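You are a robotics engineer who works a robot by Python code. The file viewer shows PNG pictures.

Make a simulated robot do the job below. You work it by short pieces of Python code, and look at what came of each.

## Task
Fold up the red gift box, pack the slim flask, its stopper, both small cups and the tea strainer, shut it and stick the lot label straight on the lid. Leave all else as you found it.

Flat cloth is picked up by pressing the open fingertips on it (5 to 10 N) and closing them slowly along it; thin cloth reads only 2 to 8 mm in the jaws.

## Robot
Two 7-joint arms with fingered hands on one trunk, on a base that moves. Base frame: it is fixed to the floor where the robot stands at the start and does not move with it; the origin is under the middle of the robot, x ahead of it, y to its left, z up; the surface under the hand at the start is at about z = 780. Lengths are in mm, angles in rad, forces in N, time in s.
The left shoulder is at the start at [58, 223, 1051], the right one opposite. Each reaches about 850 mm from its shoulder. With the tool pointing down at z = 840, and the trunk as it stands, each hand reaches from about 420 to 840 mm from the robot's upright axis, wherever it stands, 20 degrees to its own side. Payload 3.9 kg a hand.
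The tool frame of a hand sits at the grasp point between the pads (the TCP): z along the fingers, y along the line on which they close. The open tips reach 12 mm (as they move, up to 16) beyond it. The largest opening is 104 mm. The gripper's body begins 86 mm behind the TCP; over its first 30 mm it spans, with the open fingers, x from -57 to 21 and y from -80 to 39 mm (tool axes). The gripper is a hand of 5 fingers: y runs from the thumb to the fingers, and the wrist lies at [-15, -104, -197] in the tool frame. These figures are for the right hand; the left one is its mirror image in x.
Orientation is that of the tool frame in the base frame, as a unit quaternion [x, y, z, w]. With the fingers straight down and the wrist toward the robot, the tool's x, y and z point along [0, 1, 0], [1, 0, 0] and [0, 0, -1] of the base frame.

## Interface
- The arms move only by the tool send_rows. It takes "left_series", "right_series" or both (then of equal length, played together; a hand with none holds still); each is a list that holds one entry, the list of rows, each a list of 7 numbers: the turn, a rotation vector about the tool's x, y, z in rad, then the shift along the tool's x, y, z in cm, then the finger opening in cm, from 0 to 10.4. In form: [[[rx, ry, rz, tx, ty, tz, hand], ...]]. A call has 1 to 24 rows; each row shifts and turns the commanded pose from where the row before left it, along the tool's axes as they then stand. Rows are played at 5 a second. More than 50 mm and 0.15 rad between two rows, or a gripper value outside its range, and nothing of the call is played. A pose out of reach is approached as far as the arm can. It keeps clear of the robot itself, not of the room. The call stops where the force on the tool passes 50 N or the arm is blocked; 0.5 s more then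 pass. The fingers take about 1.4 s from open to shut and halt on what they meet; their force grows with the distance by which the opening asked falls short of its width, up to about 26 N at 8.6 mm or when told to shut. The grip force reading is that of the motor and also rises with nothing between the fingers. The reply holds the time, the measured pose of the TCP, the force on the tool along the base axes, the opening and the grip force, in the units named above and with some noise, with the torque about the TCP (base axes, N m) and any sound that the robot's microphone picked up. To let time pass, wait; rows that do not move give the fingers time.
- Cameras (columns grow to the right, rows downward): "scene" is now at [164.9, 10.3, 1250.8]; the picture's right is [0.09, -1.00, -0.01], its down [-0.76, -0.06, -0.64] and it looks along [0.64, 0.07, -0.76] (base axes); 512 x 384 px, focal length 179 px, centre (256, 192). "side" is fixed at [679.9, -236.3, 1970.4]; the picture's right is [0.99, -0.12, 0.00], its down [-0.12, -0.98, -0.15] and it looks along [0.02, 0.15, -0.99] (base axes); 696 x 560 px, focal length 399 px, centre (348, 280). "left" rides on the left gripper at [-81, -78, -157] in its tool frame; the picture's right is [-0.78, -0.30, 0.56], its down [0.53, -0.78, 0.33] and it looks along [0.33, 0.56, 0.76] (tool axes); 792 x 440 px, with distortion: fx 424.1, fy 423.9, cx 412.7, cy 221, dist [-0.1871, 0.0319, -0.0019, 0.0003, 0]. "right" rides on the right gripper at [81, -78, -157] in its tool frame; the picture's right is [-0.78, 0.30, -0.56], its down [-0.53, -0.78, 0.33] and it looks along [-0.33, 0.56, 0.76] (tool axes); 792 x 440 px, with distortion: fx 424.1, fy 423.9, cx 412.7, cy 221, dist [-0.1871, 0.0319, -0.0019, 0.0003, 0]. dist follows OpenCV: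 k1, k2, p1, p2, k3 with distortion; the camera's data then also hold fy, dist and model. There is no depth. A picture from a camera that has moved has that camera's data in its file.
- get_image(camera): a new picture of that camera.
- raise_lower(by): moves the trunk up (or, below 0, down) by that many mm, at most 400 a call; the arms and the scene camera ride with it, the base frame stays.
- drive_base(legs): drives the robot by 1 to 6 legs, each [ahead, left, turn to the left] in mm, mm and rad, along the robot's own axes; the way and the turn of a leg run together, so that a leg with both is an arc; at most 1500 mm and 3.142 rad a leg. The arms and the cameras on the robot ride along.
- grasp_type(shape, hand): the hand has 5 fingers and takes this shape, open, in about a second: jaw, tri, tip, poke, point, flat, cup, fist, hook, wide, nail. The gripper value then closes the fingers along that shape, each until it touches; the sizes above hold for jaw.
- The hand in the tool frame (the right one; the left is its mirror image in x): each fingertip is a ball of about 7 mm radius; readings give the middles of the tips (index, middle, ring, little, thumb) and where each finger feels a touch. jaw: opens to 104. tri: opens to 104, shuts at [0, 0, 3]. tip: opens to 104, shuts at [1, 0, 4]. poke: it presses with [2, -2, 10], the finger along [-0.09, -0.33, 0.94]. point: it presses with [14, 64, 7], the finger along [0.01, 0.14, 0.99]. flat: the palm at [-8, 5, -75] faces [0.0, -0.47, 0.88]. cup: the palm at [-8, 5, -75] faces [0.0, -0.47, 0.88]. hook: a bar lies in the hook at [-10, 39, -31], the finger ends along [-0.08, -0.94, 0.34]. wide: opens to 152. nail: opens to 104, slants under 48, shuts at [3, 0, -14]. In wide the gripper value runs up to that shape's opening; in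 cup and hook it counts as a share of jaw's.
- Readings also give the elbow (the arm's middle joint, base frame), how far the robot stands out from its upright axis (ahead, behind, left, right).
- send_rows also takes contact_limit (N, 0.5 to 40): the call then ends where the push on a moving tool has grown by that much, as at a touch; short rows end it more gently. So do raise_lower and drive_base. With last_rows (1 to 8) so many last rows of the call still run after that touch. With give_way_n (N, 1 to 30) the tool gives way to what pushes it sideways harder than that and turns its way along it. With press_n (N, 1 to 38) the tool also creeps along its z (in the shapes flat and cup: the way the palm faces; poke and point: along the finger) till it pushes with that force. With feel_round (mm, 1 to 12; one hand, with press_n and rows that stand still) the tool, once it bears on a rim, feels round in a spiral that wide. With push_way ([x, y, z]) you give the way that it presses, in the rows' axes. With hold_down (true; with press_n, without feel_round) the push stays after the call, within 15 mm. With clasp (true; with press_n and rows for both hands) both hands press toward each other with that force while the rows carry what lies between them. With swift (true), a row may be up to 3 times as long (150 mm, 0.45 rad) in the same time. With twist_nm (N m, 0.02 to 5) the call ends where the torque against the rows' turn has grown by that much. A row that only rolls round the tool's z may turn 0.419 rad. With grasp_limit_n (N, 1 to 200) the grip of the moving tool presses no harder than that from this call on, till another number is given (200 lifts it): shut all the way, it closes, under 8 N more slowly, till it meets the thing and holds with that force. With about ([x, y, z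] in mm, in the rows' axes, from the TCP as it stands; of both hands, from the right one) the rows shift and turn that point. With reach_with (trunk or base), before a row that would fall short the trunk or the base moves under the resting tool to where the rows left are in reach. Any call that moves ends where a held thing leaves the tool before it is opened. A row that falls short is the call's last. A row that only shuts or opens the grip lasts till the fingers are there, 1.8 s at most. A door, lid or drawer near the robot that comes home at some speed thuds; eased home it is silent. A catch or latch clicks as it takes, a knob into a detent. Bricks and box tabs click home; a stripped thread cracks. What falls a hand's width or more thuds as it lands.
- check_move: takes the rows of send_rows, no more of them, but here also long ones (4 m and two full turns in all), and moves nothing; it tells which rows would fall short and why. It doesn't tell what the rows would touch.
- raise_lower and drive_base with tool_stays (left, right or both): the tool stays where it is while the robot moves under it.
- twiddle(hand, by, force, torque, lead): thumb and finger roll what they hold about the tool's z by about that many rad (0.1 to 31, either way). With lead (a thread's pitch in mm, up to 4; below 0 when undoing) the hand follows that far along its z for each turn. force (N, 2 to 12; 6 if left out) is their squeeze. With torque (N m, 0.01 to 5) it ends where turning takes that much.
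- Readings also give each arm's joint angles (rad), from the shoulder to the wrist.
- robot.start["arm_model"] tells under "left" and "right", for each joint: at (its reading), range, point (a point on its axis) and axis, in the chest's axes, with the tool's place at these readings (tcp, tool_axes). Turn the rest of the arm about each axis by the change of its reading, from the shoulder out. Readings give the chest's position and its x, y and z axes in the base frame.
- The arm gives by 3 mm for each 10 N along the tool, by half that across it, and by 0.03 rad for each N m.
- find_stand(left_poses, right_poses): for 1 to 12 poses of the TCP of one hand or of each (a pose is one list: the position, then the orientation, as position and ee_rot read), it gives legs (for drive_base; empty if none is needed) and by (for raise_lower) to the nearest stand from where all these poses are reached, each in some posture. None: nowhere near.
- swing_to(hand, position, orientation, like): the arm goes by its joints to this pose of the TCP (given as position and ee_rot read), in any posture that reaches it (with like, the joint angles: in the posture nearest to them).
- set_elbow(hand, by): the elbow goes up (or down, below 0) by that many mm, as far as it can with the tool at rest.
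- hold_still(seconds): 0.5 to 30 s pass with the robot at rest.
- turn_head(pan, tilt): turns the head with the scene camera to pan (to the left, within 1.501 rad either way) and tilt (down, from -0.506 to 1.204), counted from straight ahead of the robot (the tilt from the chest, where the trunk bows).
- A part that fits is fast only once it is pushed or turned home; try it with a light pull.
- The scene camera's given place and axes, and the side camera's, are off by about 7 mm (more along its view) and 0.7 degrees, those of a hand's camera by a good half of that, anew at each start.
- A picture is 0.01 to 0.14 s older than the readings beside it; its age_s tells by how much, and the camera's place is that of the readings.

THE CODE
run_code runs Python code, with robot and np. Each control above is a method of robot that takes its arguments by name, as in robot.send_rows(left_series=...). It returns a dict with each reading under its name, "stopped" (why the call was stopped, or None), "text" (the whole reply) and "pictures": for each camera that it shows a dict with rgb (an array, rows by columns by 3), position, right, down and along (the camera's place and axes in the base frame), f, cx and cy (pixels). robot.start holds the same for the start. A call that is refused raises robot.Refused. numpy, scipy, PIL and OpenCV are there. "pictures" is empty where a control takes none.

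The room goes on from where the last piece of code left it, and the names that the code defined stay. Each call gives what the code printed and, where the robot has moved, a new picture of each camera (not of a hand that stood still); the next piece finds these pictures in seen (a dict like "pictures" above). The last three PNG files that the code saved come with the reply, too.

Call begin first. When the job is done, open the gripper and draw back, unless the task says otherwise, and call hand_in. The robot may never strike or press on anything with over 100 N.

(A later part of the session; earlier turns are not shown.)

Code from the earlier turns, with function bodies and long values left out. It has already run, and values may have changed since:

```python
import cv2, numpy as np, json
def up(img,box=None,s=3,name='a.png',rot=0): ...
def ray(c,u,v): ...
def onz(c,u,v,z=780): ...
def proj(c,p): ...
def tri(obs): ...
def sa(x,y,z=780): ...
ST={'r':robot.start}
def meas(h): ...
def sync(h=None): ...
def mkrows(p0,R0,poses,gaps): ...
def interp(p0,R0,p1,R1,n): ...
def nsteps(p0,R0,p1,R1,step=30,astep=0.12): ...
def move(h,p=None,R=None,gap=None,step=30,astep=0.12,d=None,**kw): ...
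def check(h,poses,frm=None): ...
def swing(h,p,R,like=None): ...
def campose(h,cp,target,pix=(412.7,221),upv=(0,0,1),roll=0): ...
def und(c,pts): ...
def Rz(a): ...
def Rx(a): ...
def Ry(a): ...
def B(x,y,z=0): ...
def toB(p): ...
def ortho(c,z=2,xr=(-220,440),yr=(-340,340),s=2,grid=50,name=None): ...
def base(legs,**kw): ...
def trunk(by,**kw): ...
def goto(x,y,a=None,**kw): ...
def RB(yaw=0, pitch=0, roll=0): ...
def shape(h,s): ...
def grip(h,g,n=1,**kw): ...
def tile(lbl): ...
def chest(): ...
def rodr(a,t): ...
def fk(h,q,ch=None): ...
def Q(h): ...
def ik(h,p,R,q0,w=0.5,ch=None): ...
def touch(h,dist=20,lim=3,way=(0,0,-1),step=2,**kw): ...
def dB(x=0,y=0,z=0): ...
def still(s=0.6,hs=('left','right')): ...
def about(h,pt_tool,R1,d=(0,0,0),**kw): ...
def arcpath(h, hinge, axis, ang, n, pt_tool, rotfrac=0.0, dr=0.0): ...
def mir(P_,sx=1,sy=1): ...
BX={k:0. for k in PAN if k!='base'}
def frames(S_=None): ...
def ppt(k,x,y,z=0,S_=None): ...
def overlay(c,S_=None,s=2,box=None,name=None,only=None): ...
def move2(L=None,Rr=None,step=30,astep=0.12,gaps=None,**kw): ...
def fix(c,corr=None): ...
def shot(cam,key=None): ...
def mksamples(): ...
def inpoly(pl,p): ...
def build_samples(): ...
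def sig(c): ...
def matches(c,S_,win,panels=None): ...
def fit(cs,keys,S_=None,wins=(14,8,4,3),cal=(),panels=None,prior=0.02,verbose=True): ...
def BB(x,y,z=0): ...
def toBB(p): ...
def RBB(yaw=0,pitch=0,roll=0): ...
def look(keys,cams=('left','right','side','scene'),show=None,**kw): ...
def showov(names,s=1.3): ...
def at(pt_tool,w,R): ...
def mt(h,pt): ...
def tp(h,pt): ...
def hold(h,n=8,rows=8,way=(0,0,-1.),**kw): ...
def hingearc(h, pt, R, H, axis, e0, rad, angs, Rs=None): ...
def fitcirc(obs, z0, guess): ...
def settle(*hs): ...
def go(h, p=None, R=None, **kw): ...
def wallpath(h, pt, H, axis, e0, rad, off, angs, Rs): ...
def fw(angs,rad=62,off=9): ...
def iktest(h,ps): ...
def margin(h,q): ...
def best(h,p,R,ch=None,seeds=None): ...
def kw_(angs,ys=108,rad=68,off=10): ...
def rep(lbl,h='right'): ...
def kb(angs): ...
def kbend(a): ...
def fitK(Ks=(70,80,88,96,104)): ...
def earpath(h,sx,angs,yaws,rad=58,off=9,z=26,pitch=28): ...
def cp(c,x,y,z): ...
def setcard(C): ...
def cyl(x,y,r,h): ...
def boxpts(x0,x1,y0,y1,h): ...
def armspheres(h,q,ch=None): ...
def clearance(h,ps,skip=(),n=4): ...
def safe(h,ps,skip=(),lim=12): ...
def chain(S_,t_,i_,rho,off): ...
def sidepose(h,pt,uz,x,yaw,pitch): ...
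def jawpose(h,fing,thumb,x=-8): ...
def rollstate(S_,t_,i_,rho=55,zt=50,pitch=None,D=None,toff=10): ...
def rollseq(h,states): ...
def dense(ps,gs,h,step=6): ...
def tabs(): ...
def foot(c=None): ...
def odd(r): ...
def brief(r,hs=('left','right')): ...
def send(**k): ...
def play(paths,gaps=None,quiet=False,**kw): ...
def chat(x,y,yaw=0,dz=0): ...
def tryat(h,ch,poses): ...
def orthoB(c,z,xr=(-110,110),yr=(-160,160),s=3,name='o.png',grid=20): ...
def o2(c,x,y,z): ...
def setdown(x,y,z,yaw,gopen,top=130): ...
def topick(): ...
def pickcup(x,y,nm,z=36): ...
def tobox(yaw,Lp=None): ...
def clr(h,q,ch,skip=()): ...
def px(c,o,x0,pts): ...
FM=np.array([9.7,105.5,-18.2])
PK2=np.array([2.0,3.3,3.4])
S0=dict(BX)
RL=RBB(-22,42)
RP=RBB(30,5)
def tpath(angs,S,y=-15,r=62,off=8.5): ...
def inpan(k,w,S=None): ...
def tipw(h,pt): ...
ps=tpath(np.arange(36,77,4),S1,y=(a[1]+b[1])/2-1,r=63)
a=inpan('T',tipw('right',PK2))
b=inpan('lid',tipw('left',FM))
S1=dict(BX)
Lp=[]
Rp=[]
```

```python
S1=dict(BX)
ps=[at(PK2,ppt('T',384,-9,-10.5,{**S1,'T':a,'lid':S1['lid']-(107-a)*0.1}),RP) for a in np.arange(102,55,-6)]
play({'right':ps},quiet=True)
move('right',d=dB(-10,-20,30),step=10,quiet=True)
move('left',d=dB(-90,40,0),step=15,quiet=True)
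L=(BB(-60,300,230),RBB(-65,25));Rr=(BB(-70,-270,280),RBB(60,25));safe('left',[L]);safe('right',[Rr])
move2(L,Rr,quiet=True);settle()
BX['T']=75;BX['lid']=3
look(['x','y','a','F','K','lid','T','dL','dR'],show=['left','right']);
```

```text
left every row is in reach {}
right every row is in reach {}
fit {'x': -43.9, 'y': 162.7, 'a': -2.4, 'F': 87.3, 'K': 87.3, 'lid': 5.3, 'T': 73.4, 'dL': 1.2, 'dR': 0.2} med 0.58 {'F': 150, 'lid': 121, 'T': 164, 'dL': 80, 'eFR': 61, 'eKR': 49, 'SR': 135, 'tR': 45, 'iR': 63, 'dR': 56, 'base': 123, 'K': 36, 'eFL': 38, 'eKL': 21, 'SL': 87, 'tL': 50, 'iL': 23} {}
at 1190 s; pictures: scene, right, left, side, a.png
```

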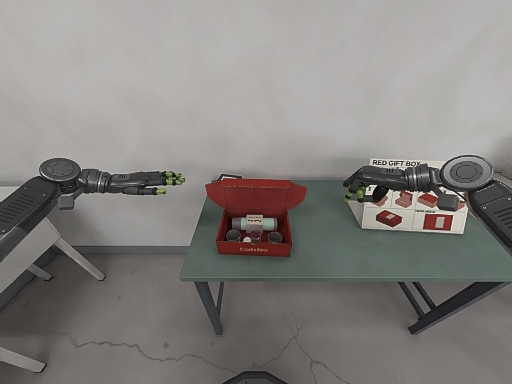

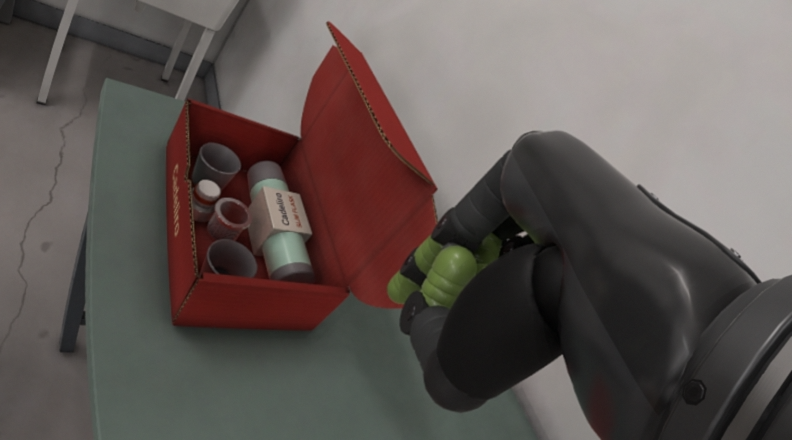

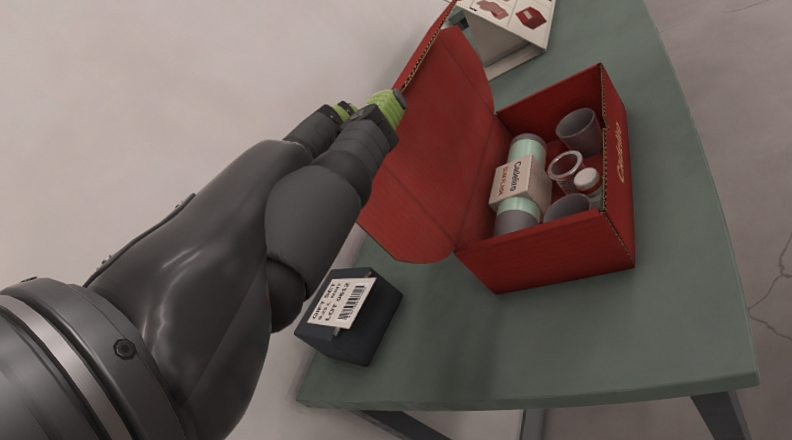

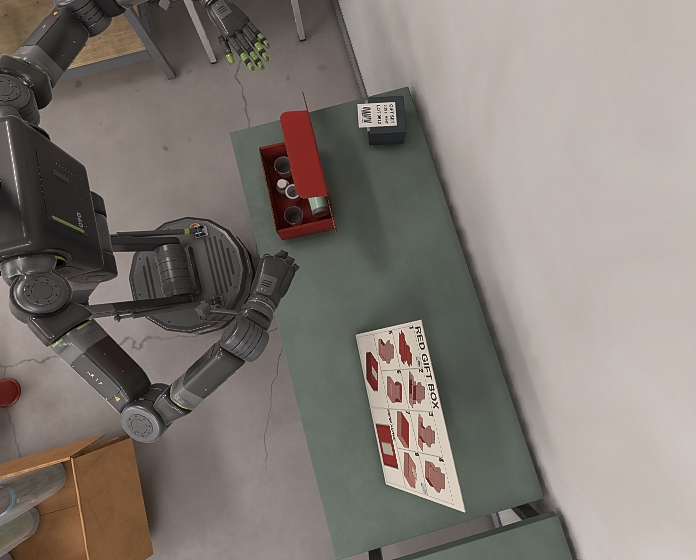

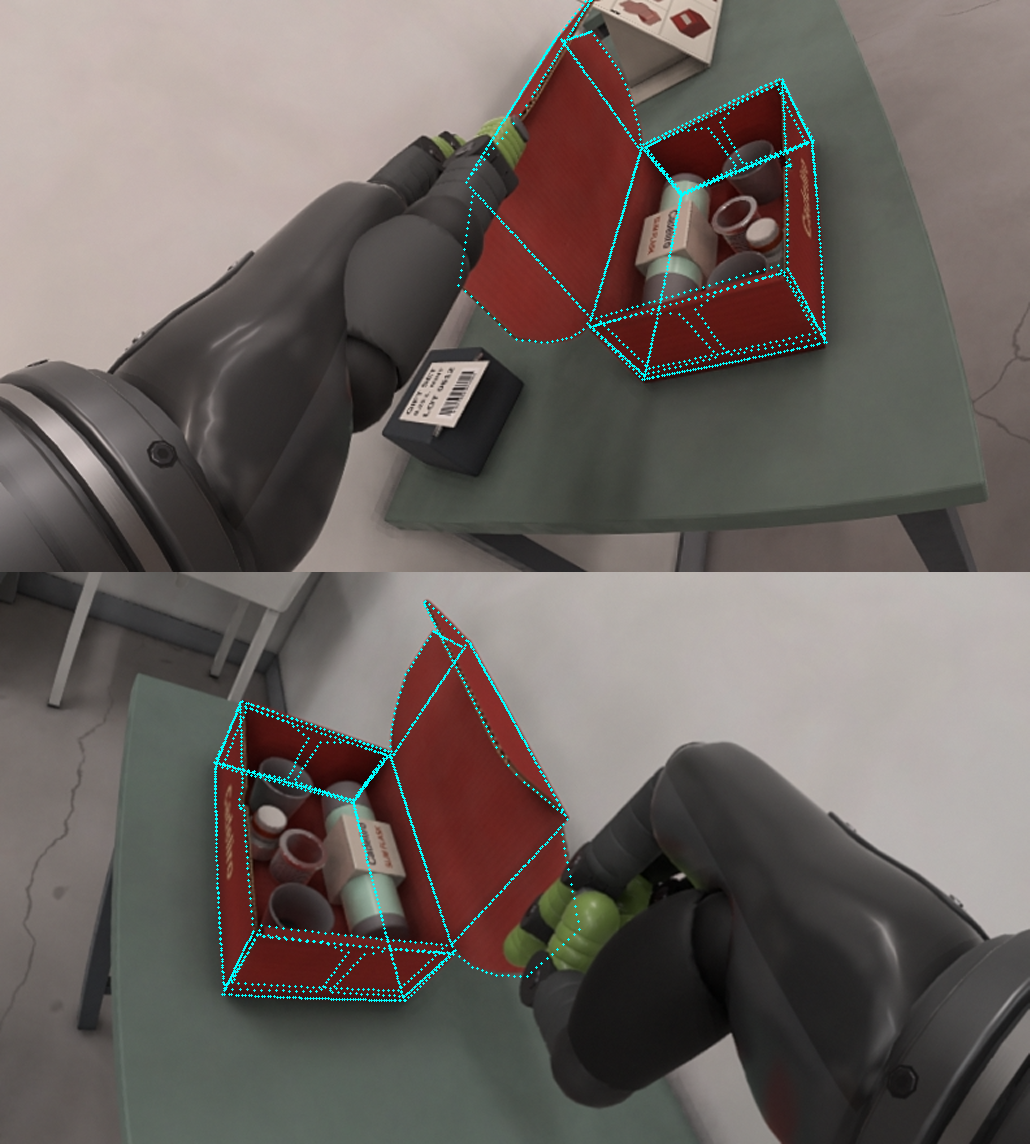

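```python
shape('left','poke');PKL2=np.array(ST['r']['left_fingertips'][0]);print(PKL2)
TIP={'left':PKL2,'right':PK2}
def dpose(h,psi,lid,s=68,r=58,off=9.5,yaw=75,pitch=68):
    sy=1 if h=='left' else -1;k='dL' if h=='left' else 'dR'
    return at(TIP[h],ppt(k,162+s,sy*(122.5+r),-off,{**BX,k:psi,'lid':lid}),RBB(-sy*yaw,pitch))
def hpose(h,z,x=-62):
    sy=-1 if h=='left' else 1
    return at(TIP[h],BB(x,sy*128.2,z),RBB(sy*25,10))
for s in [(-620,60),(-600,40),(-620,0)]:
    print(s);ch=chat(*s,dz=-50)
    tryat('left',ch,{'hold':hpose('left',91),'up':hpose('left',150)})
    tryat('right',ch,{'d0':dpose('right',-8,5),'d45':dpose('right',45,20),'d95':dpose('right',98,10)})
    q,e=ik('right',*dpose('right',-8,5),Q('right'),ch=ch);print(clr('right',q,ch))
```

```text
[-0.8  7.8  4.5]
(-620, 60)
   hold [ 1.   0.4 -1.1  1.9  0.5 -1.4  0.7] 0.0 m 0.62 elb [-332.  384.  163.]
   up [ 1.2  0.4 -1.1  1.9  0.7 -1.4  0.8] 0.0 m 0.58 elb [-308.  387.  211.]
   d0 [ 1.2  0.2 -0.3  0.2  2.2 -1.4 -1.8] 0.1 m 0.2 elb [-293. -208.  209.]
   d45 [ 0.8  0.3 -0.3  1.   2.2 -1.2 -1.6] 0.0 m 0.63 elb [-372. -250.  105.]
   d95 [ 0.7  0.2 -0.4  1.1  2.2 -1.  -1.6] 0.0 m 0.65 elb [-379. -236.   93.]
{'card': 36}
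(-600, 40)
   hold [ 1.   0.4 -1.   2.   0.5 -1.4  0.7] 0.0 m 0.52 elb [-326.  382.  154.]
   up [ 1.2  0.5 -1.1  2.   0.7 -1.4  0.9] 0.0 m 0.5 elb [-295.  394.  220.]
   d0 [ 1.   0.2 -0.3  0.7  2.2 -1.3 -1.7] 0.0 m 0.6 elb [-305. -240.  152.]
   d45 [ 0.7  0.3 -0.4  1.1  2.3 -1.1 -1.6] 0.0 m 0.6 elb [-369. -276.   92.]
   d95 [ 0.7  0.2 -0.3  1.2  2.1 -1.  -1.5] 0.0 m 0.62 elb [-375. -248.   78.]
{'card': 36}
(-620, 0)
   hold [ 1.   0.5 -1.   2.   0.6 -1.3  0.7] 0.0 m 0.54 elb [-356.  375.  165.]
   up [ 1.1  0.5 -1.   2.   0.7 -1.4  0.7] 0.0 m 0.52 elb [-334.  373.  199.]
   d0 [ 1.1  0.1 -0.3  0.4  2.2 -1.3 -1.8] 0.0 m 0.36 elb [-300. -244.  187.]
   d45 [ 0.8  0.2 -0.3  1.   2.2 -1.1 -1.6] 0.0 m 0.6 elb [-369. -280.   99.]
   d95 [ 0.7  0.1 -0.4  1.1  2.1 -1.  -1.6] 0.0 m 0.53 elb [-375. -257.   89.]
{'card': 36}
at 1191 s; pictures: scene, left, side
```

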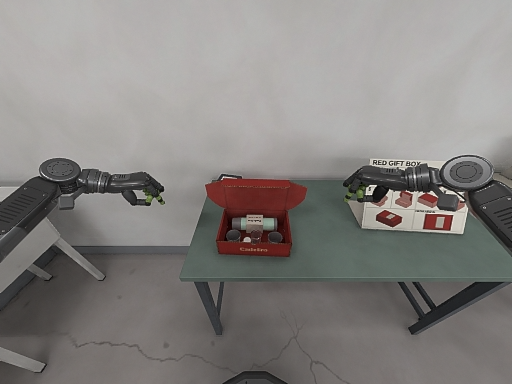

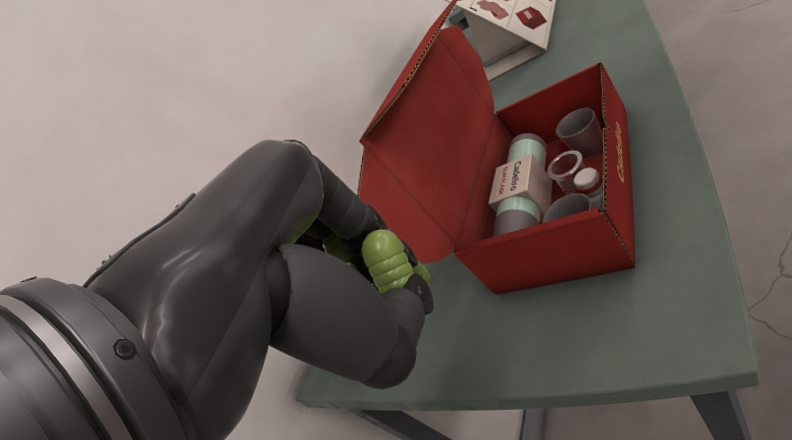

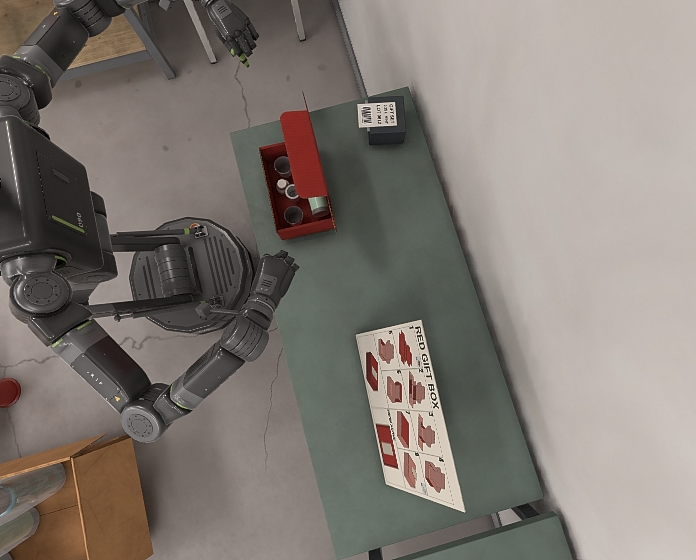

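```python
move('left',BB(-110,300,230),RBB(-45,15),quiet=True)
t=B(-600,40);goto(t[0],t[1]);trunk(-50)
TIP['left']=np.array(ST['r']['left_fingertips'][0]);print(ST['r']['left_fingertips'],ST['r']['right_fingertips'][0])
ps=[at(TIP['left'],BB(-120,0,170),RBB(-25,10)),hpose('left',135),hpose('left',103)];safe('left',ps)
Rr=dpose('right',0,5,r=110,off=-20,yaw=68,pitch=60);safe('right',[Rr],lim=25)
move('right',*Rr,quiet=True)
move('left',*ps[0],quiet=True);go('left',*ps[1],step=15)
look(['x','y','a','K','lid']);go('left',*hpose('left',103),step=8);print(tp('left',ST['r']['left_fingertips'][0]))
up(shot('left')['rgb'],(250,170,550,420),3,'a.png')
```

```text
t=1193.8
 left: pBB=[-76.7 180.2 229.9] err=[0. 0. 0.] F=[ 0.2  0.7 -0.6] gap=0.0 g=0.0
 right: pBB=[ -38.6 -387.7  278.5] err=[0. 0. 0.] F=[ 0.3  0.4 -0.4] gap=0.0 g=0.2
[44.9, 35.5, 0.149] [551.0, 380.0, 604.0, 586.0]
t=1195.0
 left: pBB=[-76.8 183.  180.2] err=[0. 0. 0.] F=[-0.3  0.8  0.1] gap=0.0 g=0.0
 right: pBB=[ -39.6 -384.9  230.7] err=[0. 0. 0.] F=[-0.4 -0.5 -0.3] gap=0.0 g=0.1
[-228.0, 164.0] [42.8, 31.2, 1112.1] [[0.9845, 0.1467, -0.0967], [-0.1474, 0.9891, -0.0002], [0.0956, 0.0144, 0.9953]]
[[-2.5, 0.5, 3.6], [9.0, -4.2, -46.5], [25.2, -7.5, -54.7], [36.4, -9.3, -60.8], [-5.6, -2.7, -41.2]] [2.2, 0.6, 3.2]
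left every row is in reach {}
right every row is in reach {}
fit {'x': -43.8, 'y': 163.5, 'a': -2.7, 'K': 88.7, 'lid': 4.3} med 0.67 {'lid': 74, 'T': 127, 'SR': 58, 'dR': 77, 'F': 92, 'K': 21, 'eFL': 16, 'eKL': 12, 'SL': 46, 'tL': 27, 'iL': 27, 'dL': 66, 'eFR': 35, 'eKR': 20, 'tR': 12, 'base': 72, 'iR': 20} {}
[ -62.3 -126.9  103.6]
at 1206 s; pictures: scene, right, left, side, a.png
```

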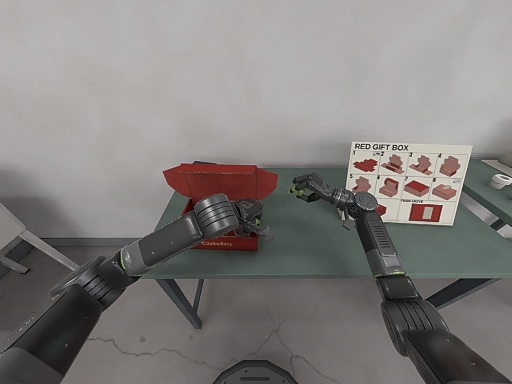

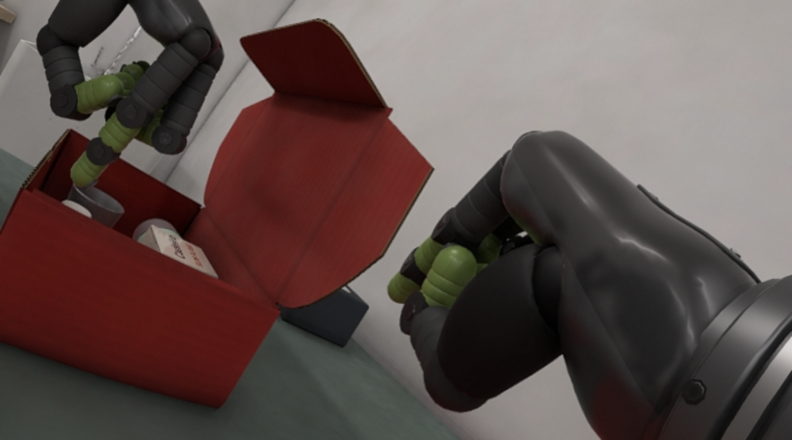

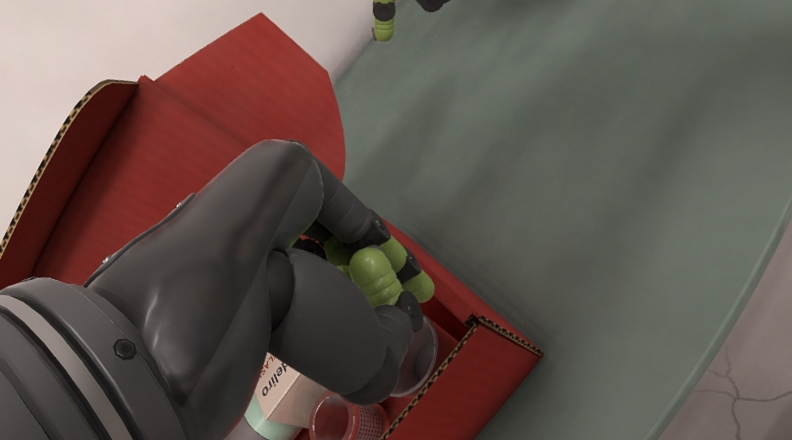

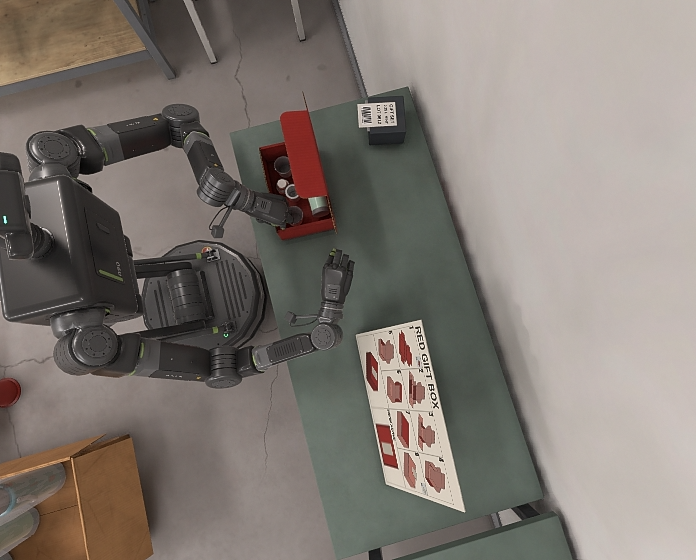

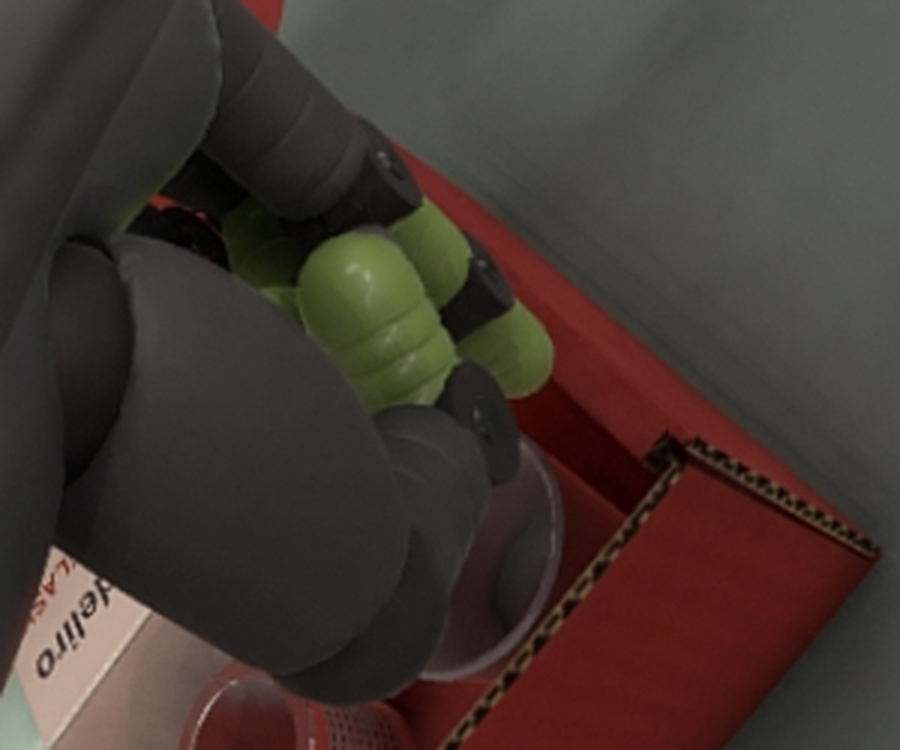

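```python
TIP['right']=np.array([2.2,0.6,3.2])
move('left',d=dB(0,-1,0),quiet=True)
touch('left',16,3,step=1.5);print(tp('left',ST['r']['left_fingertips'][0]))
hold('left',12);print(tp('left',ST['r']['left_fingertips'][0]))
kw=dict(yaw=70,pitch=66)
ps=[dpose('right',0,4.3,r=100,off=18,**kw),dpose('right',0,4.3,r=58,off=16,**kw)];safe('right',ps,lim=25)
move('right',*ps[0],step=12,quiet=True);r=move('right',*ps[1],step=5,contact_limit=2.5)
print(inpan('dR',tipw('right',TIP['right'])).round(1))
```

```text
t=1209.1
 left: pBB=[ -62.1 -124.6   94.8] err=[0. 0. 0.] F=[ 0.3 -0.1 -0.3] gap=0.0 g=0.0
  | stopped in row 11 (left hand): the force on the tool changed by as much as was asked; the commanded pose now lies on the row's line, as far along as t
[ -64.2 -127.5   92.7]
t=1211.3
 left: pBB=[ -63.4 -126.2   93.9] err=[0. 0. 0.] F=[-3.7  1.2 12.3] gap=0.0 g=0.1
  | left_touch: [[-2.5, 1.9, 10.4], -, -, -, -]
[ -64.9 -127.9   91. ]
right every row is in reach {'card': 41}
t=1215.8
 right: pBB=[  98.3 -185.8  150.6] err=[ 1.6 -1.7 -1.2] F=[-0.6 -0.2  0.2] gap=0.0 g=0.1
[ 228.7 -182.1  -17.7]
at 1216 s; pictures: scene, right, left, side
```

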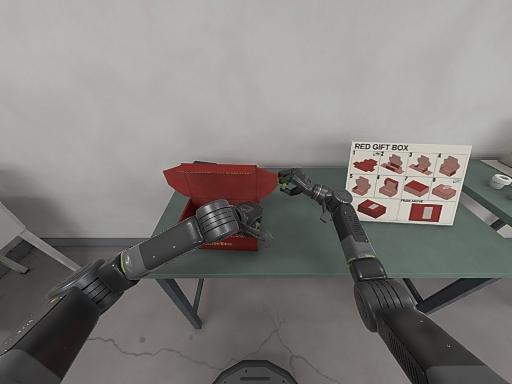

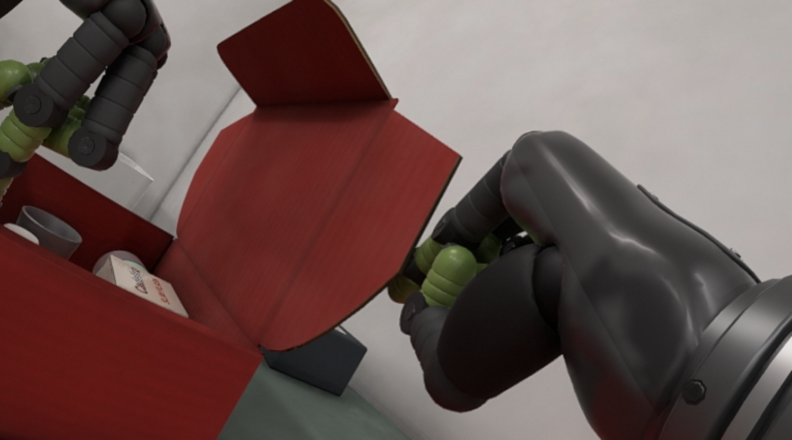

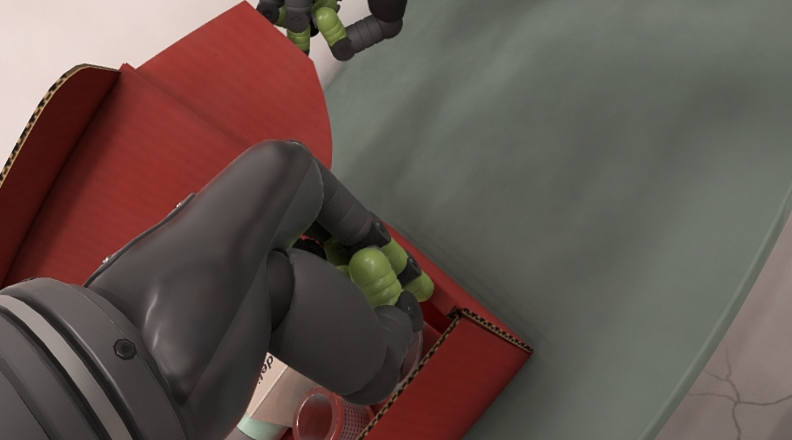

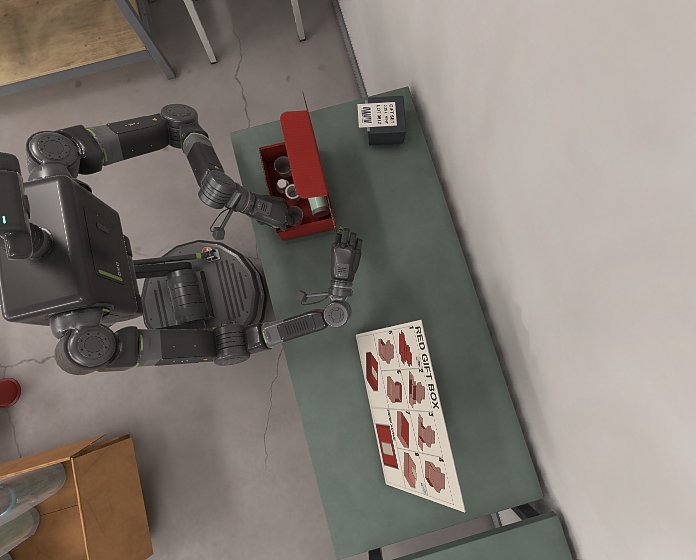

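```python
ps=[dpose('right',psi,lid,s=66,r=56,**kw) for psi,lid in zip(np.linspace(-4,40,12),np.interp(np.linspace(-4,40,12),[-4,0,25,40],[4.3,4.3,17,18]))]
r=play({'right':ps},contact_limit=8);rep('d40')
BX['dR']=40;BX['lid']=17
look(['x','y','a','K','lid','dR'],show=['left','right']);print(inpan('dR',tipw('right',TIP['right'])).round(1))
```

```text
t=1219.0
 right: pBB=[  39.2 -177.9  137.3] err=[ 1.3 -2.7 -0.7] F=[ 1.9 -1.2  1.1] gap=0.0 g=0.0
  | right_touch: [[7.6, 0.8, 5.6], -, -, -, -]
d40 R [2.1 0.1 1.8] L [-3.1  0.2 10.5] [[6.9, 0.7, 5.1], None, None, None, None]
fit {'x': -44.5, 'y': 163.2, 'a': -2.4, 'K': 90.4, 'lid': 13.0, 'dR': 35.0} med 0.5 {'lid': 59, 'T': 85, 'SR': 40, 'dR': 63, 'base': 62, 'F': 77, 'eFL': 17, 'eKL': 19, 'SL': 59, 'tL': 36, 'iL': 44, 'dL': 56, 'tR': 6, 'iR': 15, 'K': 15, 'eFR': 22, 'eKR': 7} {}
[ 224.6 -181.3   -5.8]
at 1220 s; pictures: scene, right, side, a.png
```

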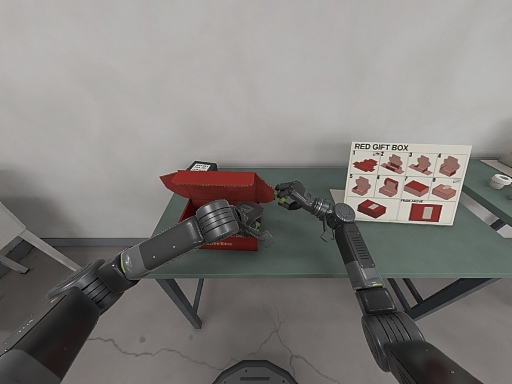

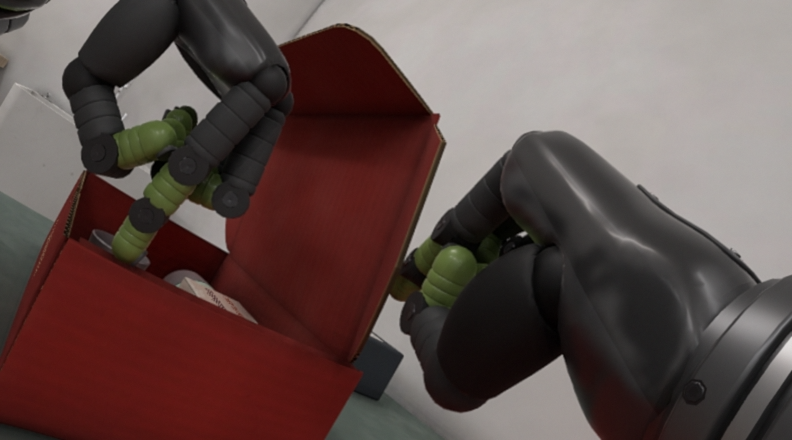

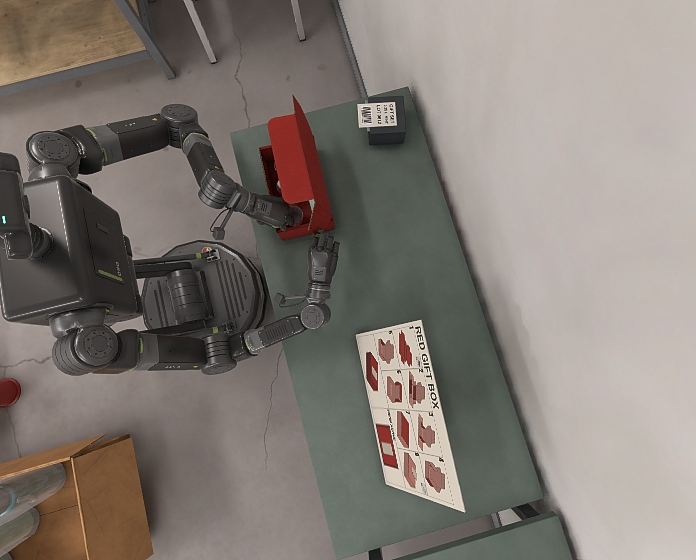

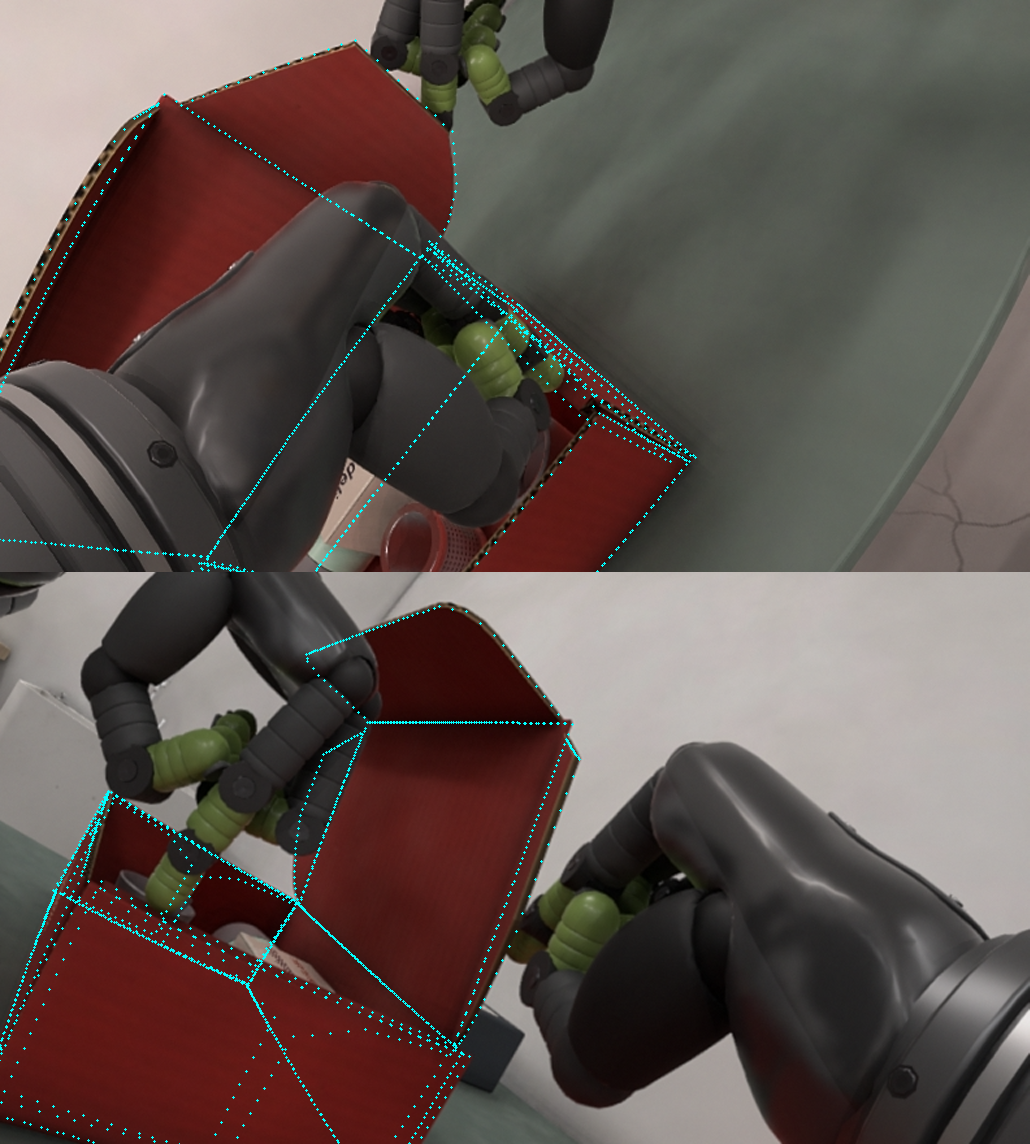

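```python
A=np.linspace(40,97,13)
ps=[dpose('right',psi,lid,s=s,r=56,off=6.5,**kw) for psi,lid,s in zip(A,np.interp(A,[40,70,97],[13,10,6]),np.interp(A,[40,97],[65,75]))]
r=play({'right':ps},contact_limit=8);rep('d97')
BX['dR']=95;BX['lid']=7
look(['x','y','a','K','lid','dR'],show=['left','right']);print(inpan('dR',tipw('right',TIP['right'])).round(1))
```

```text
t=1223.2
 right: pBB=[  19.5 -128.6  149.8] err=[ 2.  -2.9 -1.5] F=[-0.7 -2.4 -1.2] gap=0.0 g=0.1
  | right_touch: [[4.1, 7.3, 11.2], -, -, -, -]
d97 R [ 0.6 -1.   0.3] L [-4.   0.7 11.5] [[3.7, 6.6, 11.1], None, None, None, None]
fit {'x': -44.9, 'y': 163.8, 'a': -2.5, 'K': 90.0, 'lid': 4.7, 'dR': 99.5} med 0.54 {'lid': 100, 'T': 118, 'SR': 35, 'dR': 36, 'base': 54, 'F': 72, 'eFL': 21, 'SL': 54, 'tL': 27, 'iL': 33, 'tR': 7, 'iR': 18, 'K': 18, 'eKL': 18, 'dL': 37, 'eFR': 18, 'eKR': 11} {}
[ 234.2 -178.2  -12.1]
at 1224 s; pictures: scene, right, side, a.png
```

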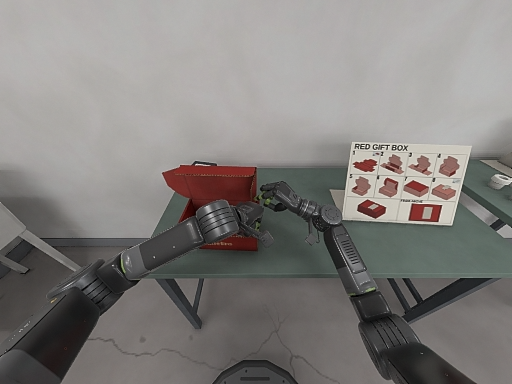

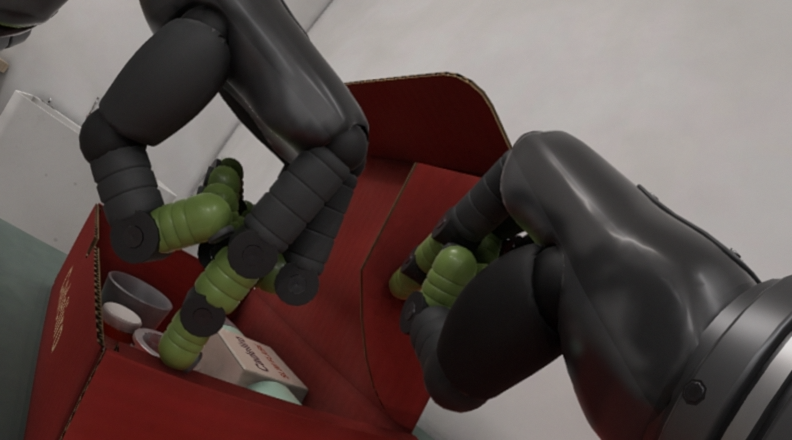

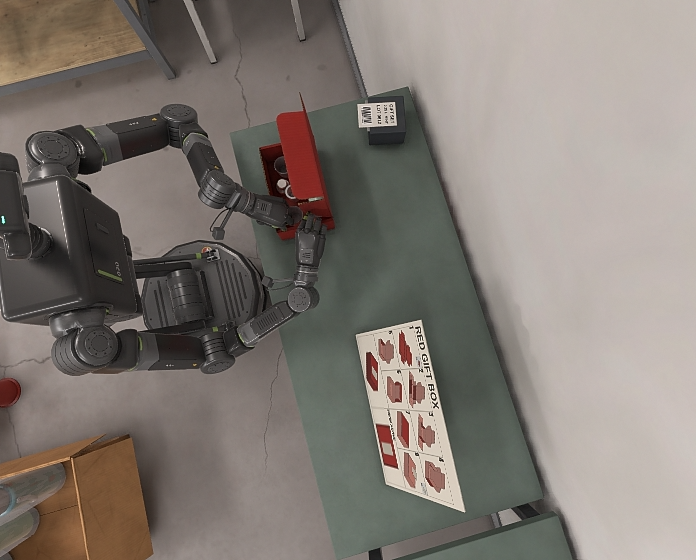

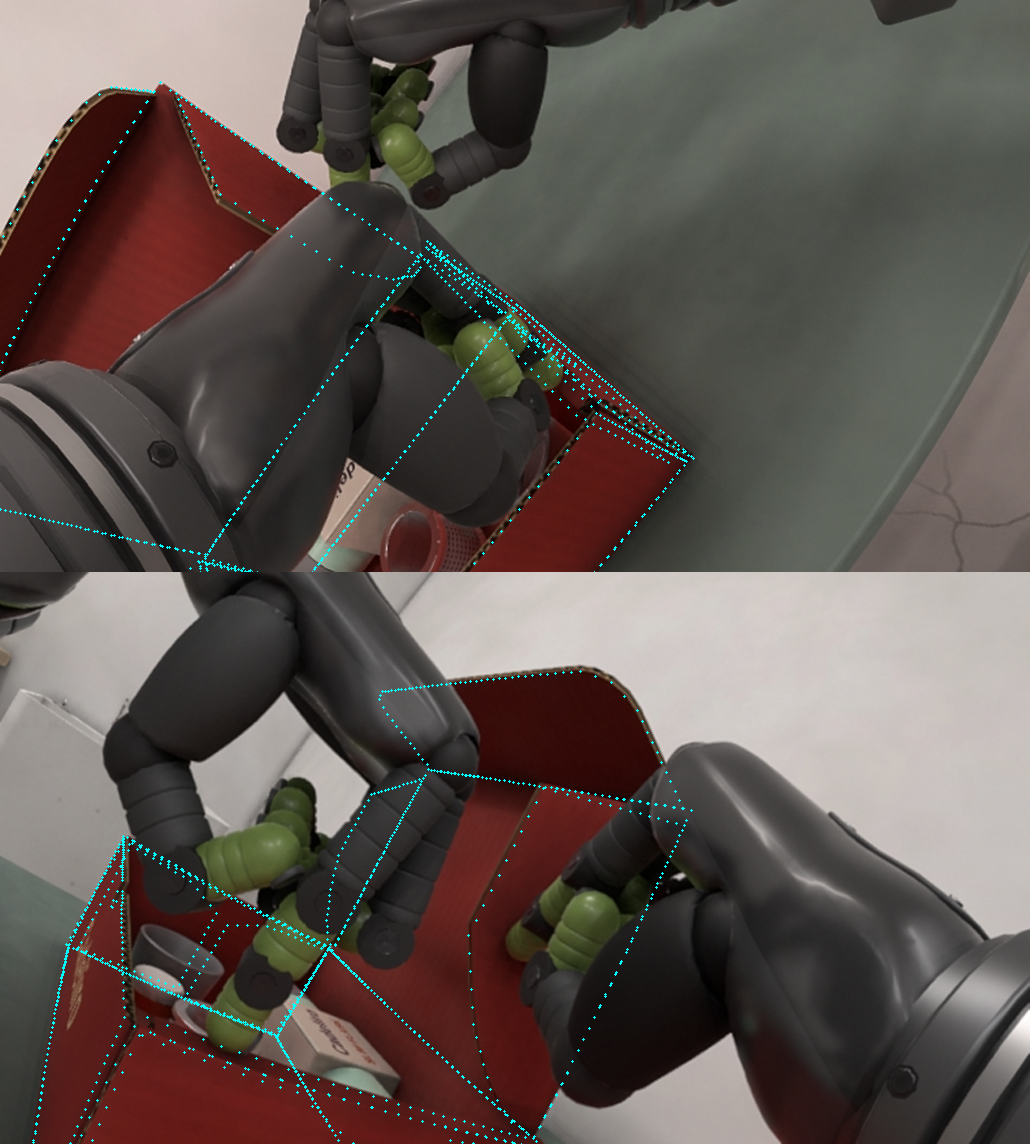

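```python
ps=[dpose('right',psi,5,s=75,r=58,off=10,**kw) for psi in np.linspace(92,52,6)]
play({'right':ps},quiet=True);move('right',d=dB(-15,-50,20),step=15,quiet=True)
sync('left');move('left',d=(0,0,30),step=8,quiet=True)
ps=[at(TIP['left'],BB(-130,-40,170),RBB(-25,10)),(BB(-130,180,200),RBB(-50,25))];safe('left',ps)
for p_ in ps: move('left',*p_,quiet=True)
Rr=(BB(-130,-260,200),RBB(45,15));safe('right',[Rr]);move('right',*Rr,quiet=True)
t=B(-600,285);goto(t[0],t[1])
ps=[at(TIP['right'],BB(-120,0,170),RBB(25,10)),hpose('right',135),hpose('right',103)];safe('right',ps)
Lp=dpose('left',0,5,r=110,off=-20,yaw=68,pitch=60);safe('left',[Lp],lim=25)
move('left',*Lp,quiet=True)
move('right',*ps[0],quiet=True);go('right',*ps[1],step=15)
BX['dR']=67
look(['x','y','a','K','lid','dR','T'],show=['left','right']);go('right',*hpose('right',103),step=8);print(tp('right',ST['r']['right_fingertips'][0]))
```

```text
left every row is in reach {}
right every row is in reach {}
t=1237.8
 left: pBB=[-142.8  418.8  193.4] err=[0. 0. 0.] F=[-0.2 -0.5 -0.1] gap=0.0 g=0.2
 right: pBB=[-139.2  -21.5  200.8] err=[0. 0. 0.] F=[ 0.5  0.2 -0.5] gap=0.0 g=0.0
[9.2, 265.7, 0.154] [479.0, 404.0, 617.0, 544.0]
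right every row is in reach {}
left every row is in reach {}
fit {'x': -44.6, 'y': 163.9, 'a': -2.4, 'K': 90.8, 'lid': 3.1, 'dR': 65.4, 'T': 73.3} med 0.5 {'lid': 72, 'T': 113, 'SL': 73, 'tL': 19, 'iL': 34, 'dL': 83, 'eFR': 28, 'SR': 56, 'tR': 17, 'iR': 21, 'dR': 44, 'base': 114, 'F': 92, 'eKL': 30, 'K': 14, 'eFL': 25, 'eKR': 16} {}
[-65.4 127.9 102.1]
at 1249 s; pictures: scene, right, left, side, a.png
```

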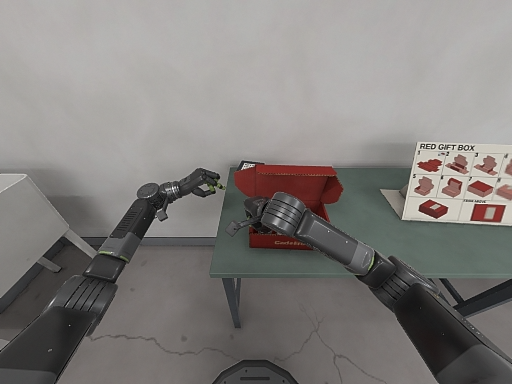

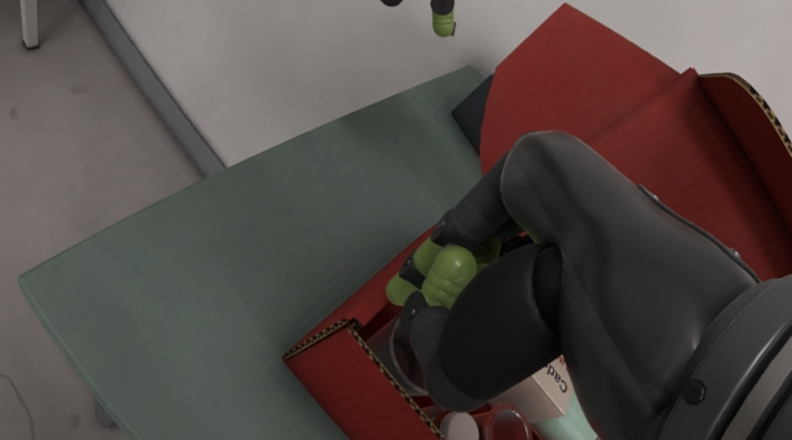

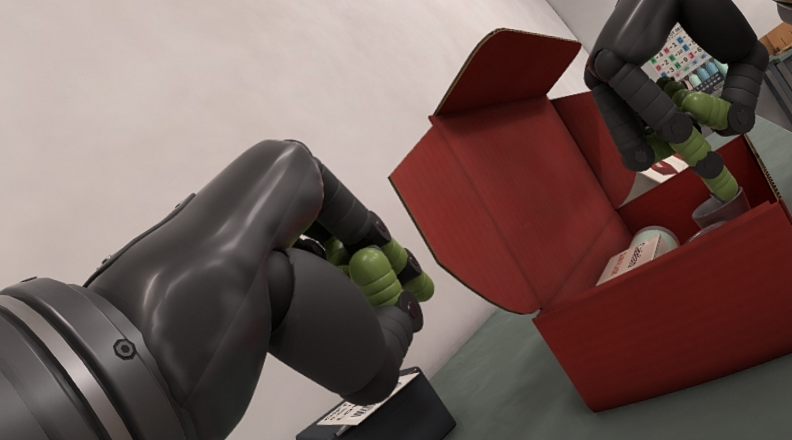

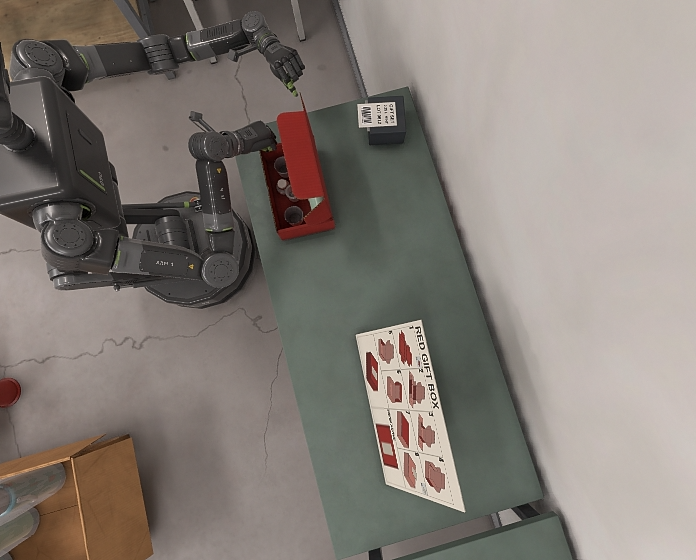

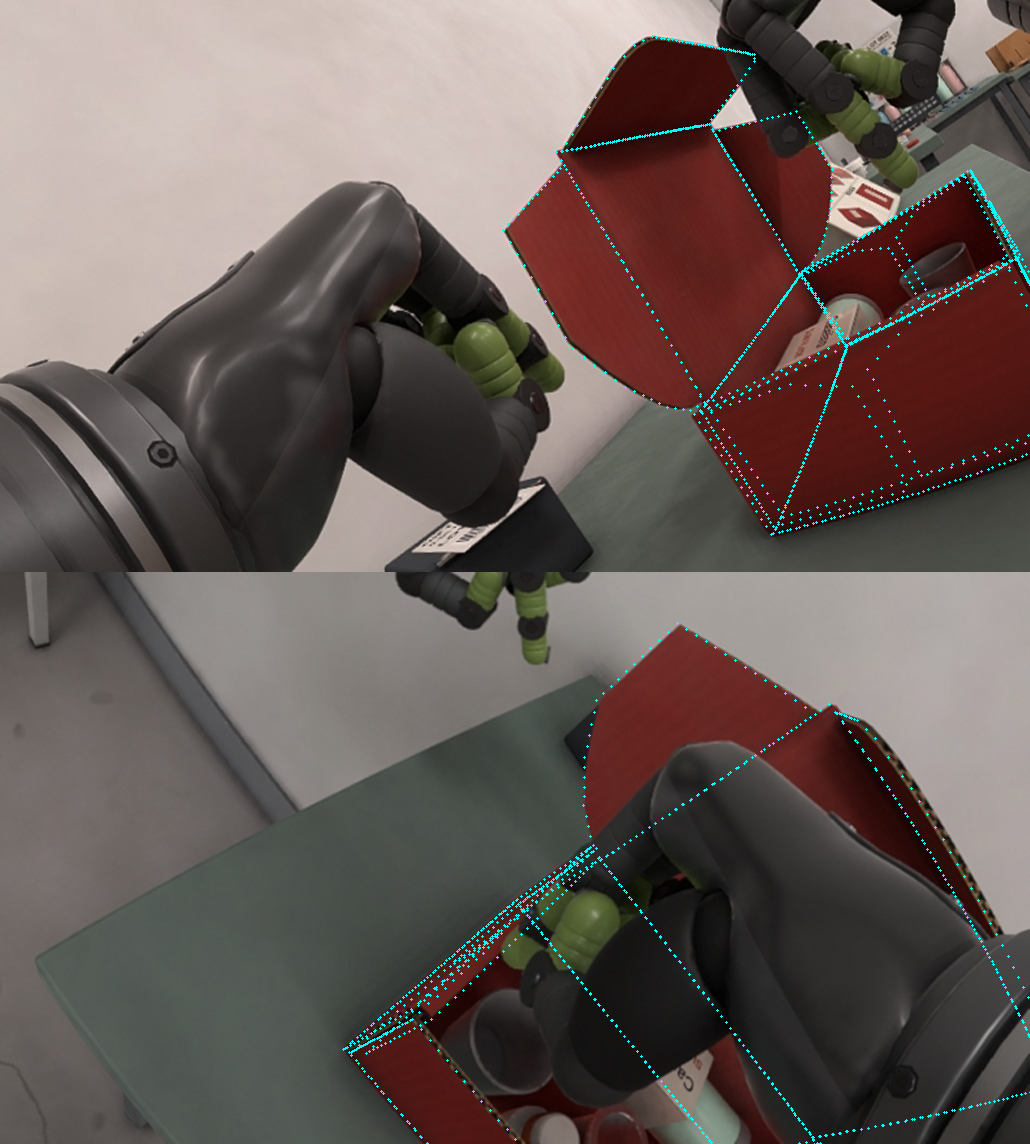

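```python
touch('right',16,3,step=1.5);print(tp('right',ST['r']['right_fingertips'][0]))
r=hold('right',12);print(tp('right',ST['r']['right_fingertips'][0]))
TIP['left']=np.array(r['left_fingertips'][0]);print(TIP['left'])
l0=BX['lid']
ps=[dpose('left',0,l0,r=100,off=18,**kw),dpose('left',0,l0,r=57,off=16,**kw)];safe('left',ps,lim=25)
move('left',*ps[0],step=12,quiet=True);r=move('left',*ps[1],step=5,contact_limit=2.5)
print(inpan('dL',tipw('left',TIP['left'])).round(1))
if not r['stopped']:
    A=np.linspace(-4,40,12)
    ps=[dpose('left',psi,lid,s=66,r=56,**kw) for psi,lid in zip(A,np.interp(A,[-4,0,25,40],[l0,l0,l0+10,l0+11]))]
    r=play({'left':ps},contact_limit=8);rep('d40','left')
    BX['dL']=36;BX['lid']=l0+10
    look(['x','y','a','K','lid','dL'],show=['left','right']);print(inpan('dL',tipw('left',TIP['left'])).round(1))
```

```text
t=1251.6
 right: pBB=[-62.1 125.1  94.3] err=[0. 0. 0.] F=[-0.6  0.2  1.2] gap=0.0 g=0.2
  | right_touch: [[-0.1, 2.1, 10.1], -, -, -, -]
  | stopped in row 10 (right hand): the force on the tool changed by as much as was asked; the commanded pose now lies on the row's line, as far along as 
[-62.3 127.1  91.9]
t=1253.7
 right: pBB=[-62.2 125.4  94.4] err=[0. 0. 0.] F=[-1.1 -2.  11.3] gap=0.0 g=0.1
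  | right_touch: [[0.4, 2.7, 9.5], -, -, -, -]
[-61.2 127.2  91.1]
[-3.3  1.2  2.6]
left every row is in reach {}
t=1257.4
 left: pBB=[ 94.8 182.  151.3] err=[ 0.9 -1.4  0.1] F=[-0.5  0.7  0.1] gap=0.0 g=0.1
[230.  177.8 -18.1]
t=1260.5
 left: pBB=[ 38.3 175.2 140.3] err=[ 0.5 -0.2  1.7] F=[2.6 0.2 1.4] gap=0.0 g=0.1
  | left_touch: [[-8.4, -0.7, 4.2], -, -, -, -]
d40 R [-1.1 -2.7 12.5] L [ 2.3  0.8 -0.2] [[-6.9, 0.4, 4.8], None, None, None, None]
fit {'x': -44.4, 'y': 163.4, 'a': -2.3, 'K': 90.7, 'lid': 12.4, 'dL': 36.4} med 0.56 {'F': 83, 'lid': 76, 'T': 78, 'SL': 47, 'tL': 9, 'iL': 23, 'dL': 87, 'eFR': 30, 'SR': 67, 'tR': 14, 'iR': 23, 'dR': 28, 'base': 97, 'eKL': 19, 'K': 20, 'eKR': 24, 'eFL': 12} {}
[228.2 180.6  -5.2]
at 1262 s; pictures: scene, right, left, side, a.png
```

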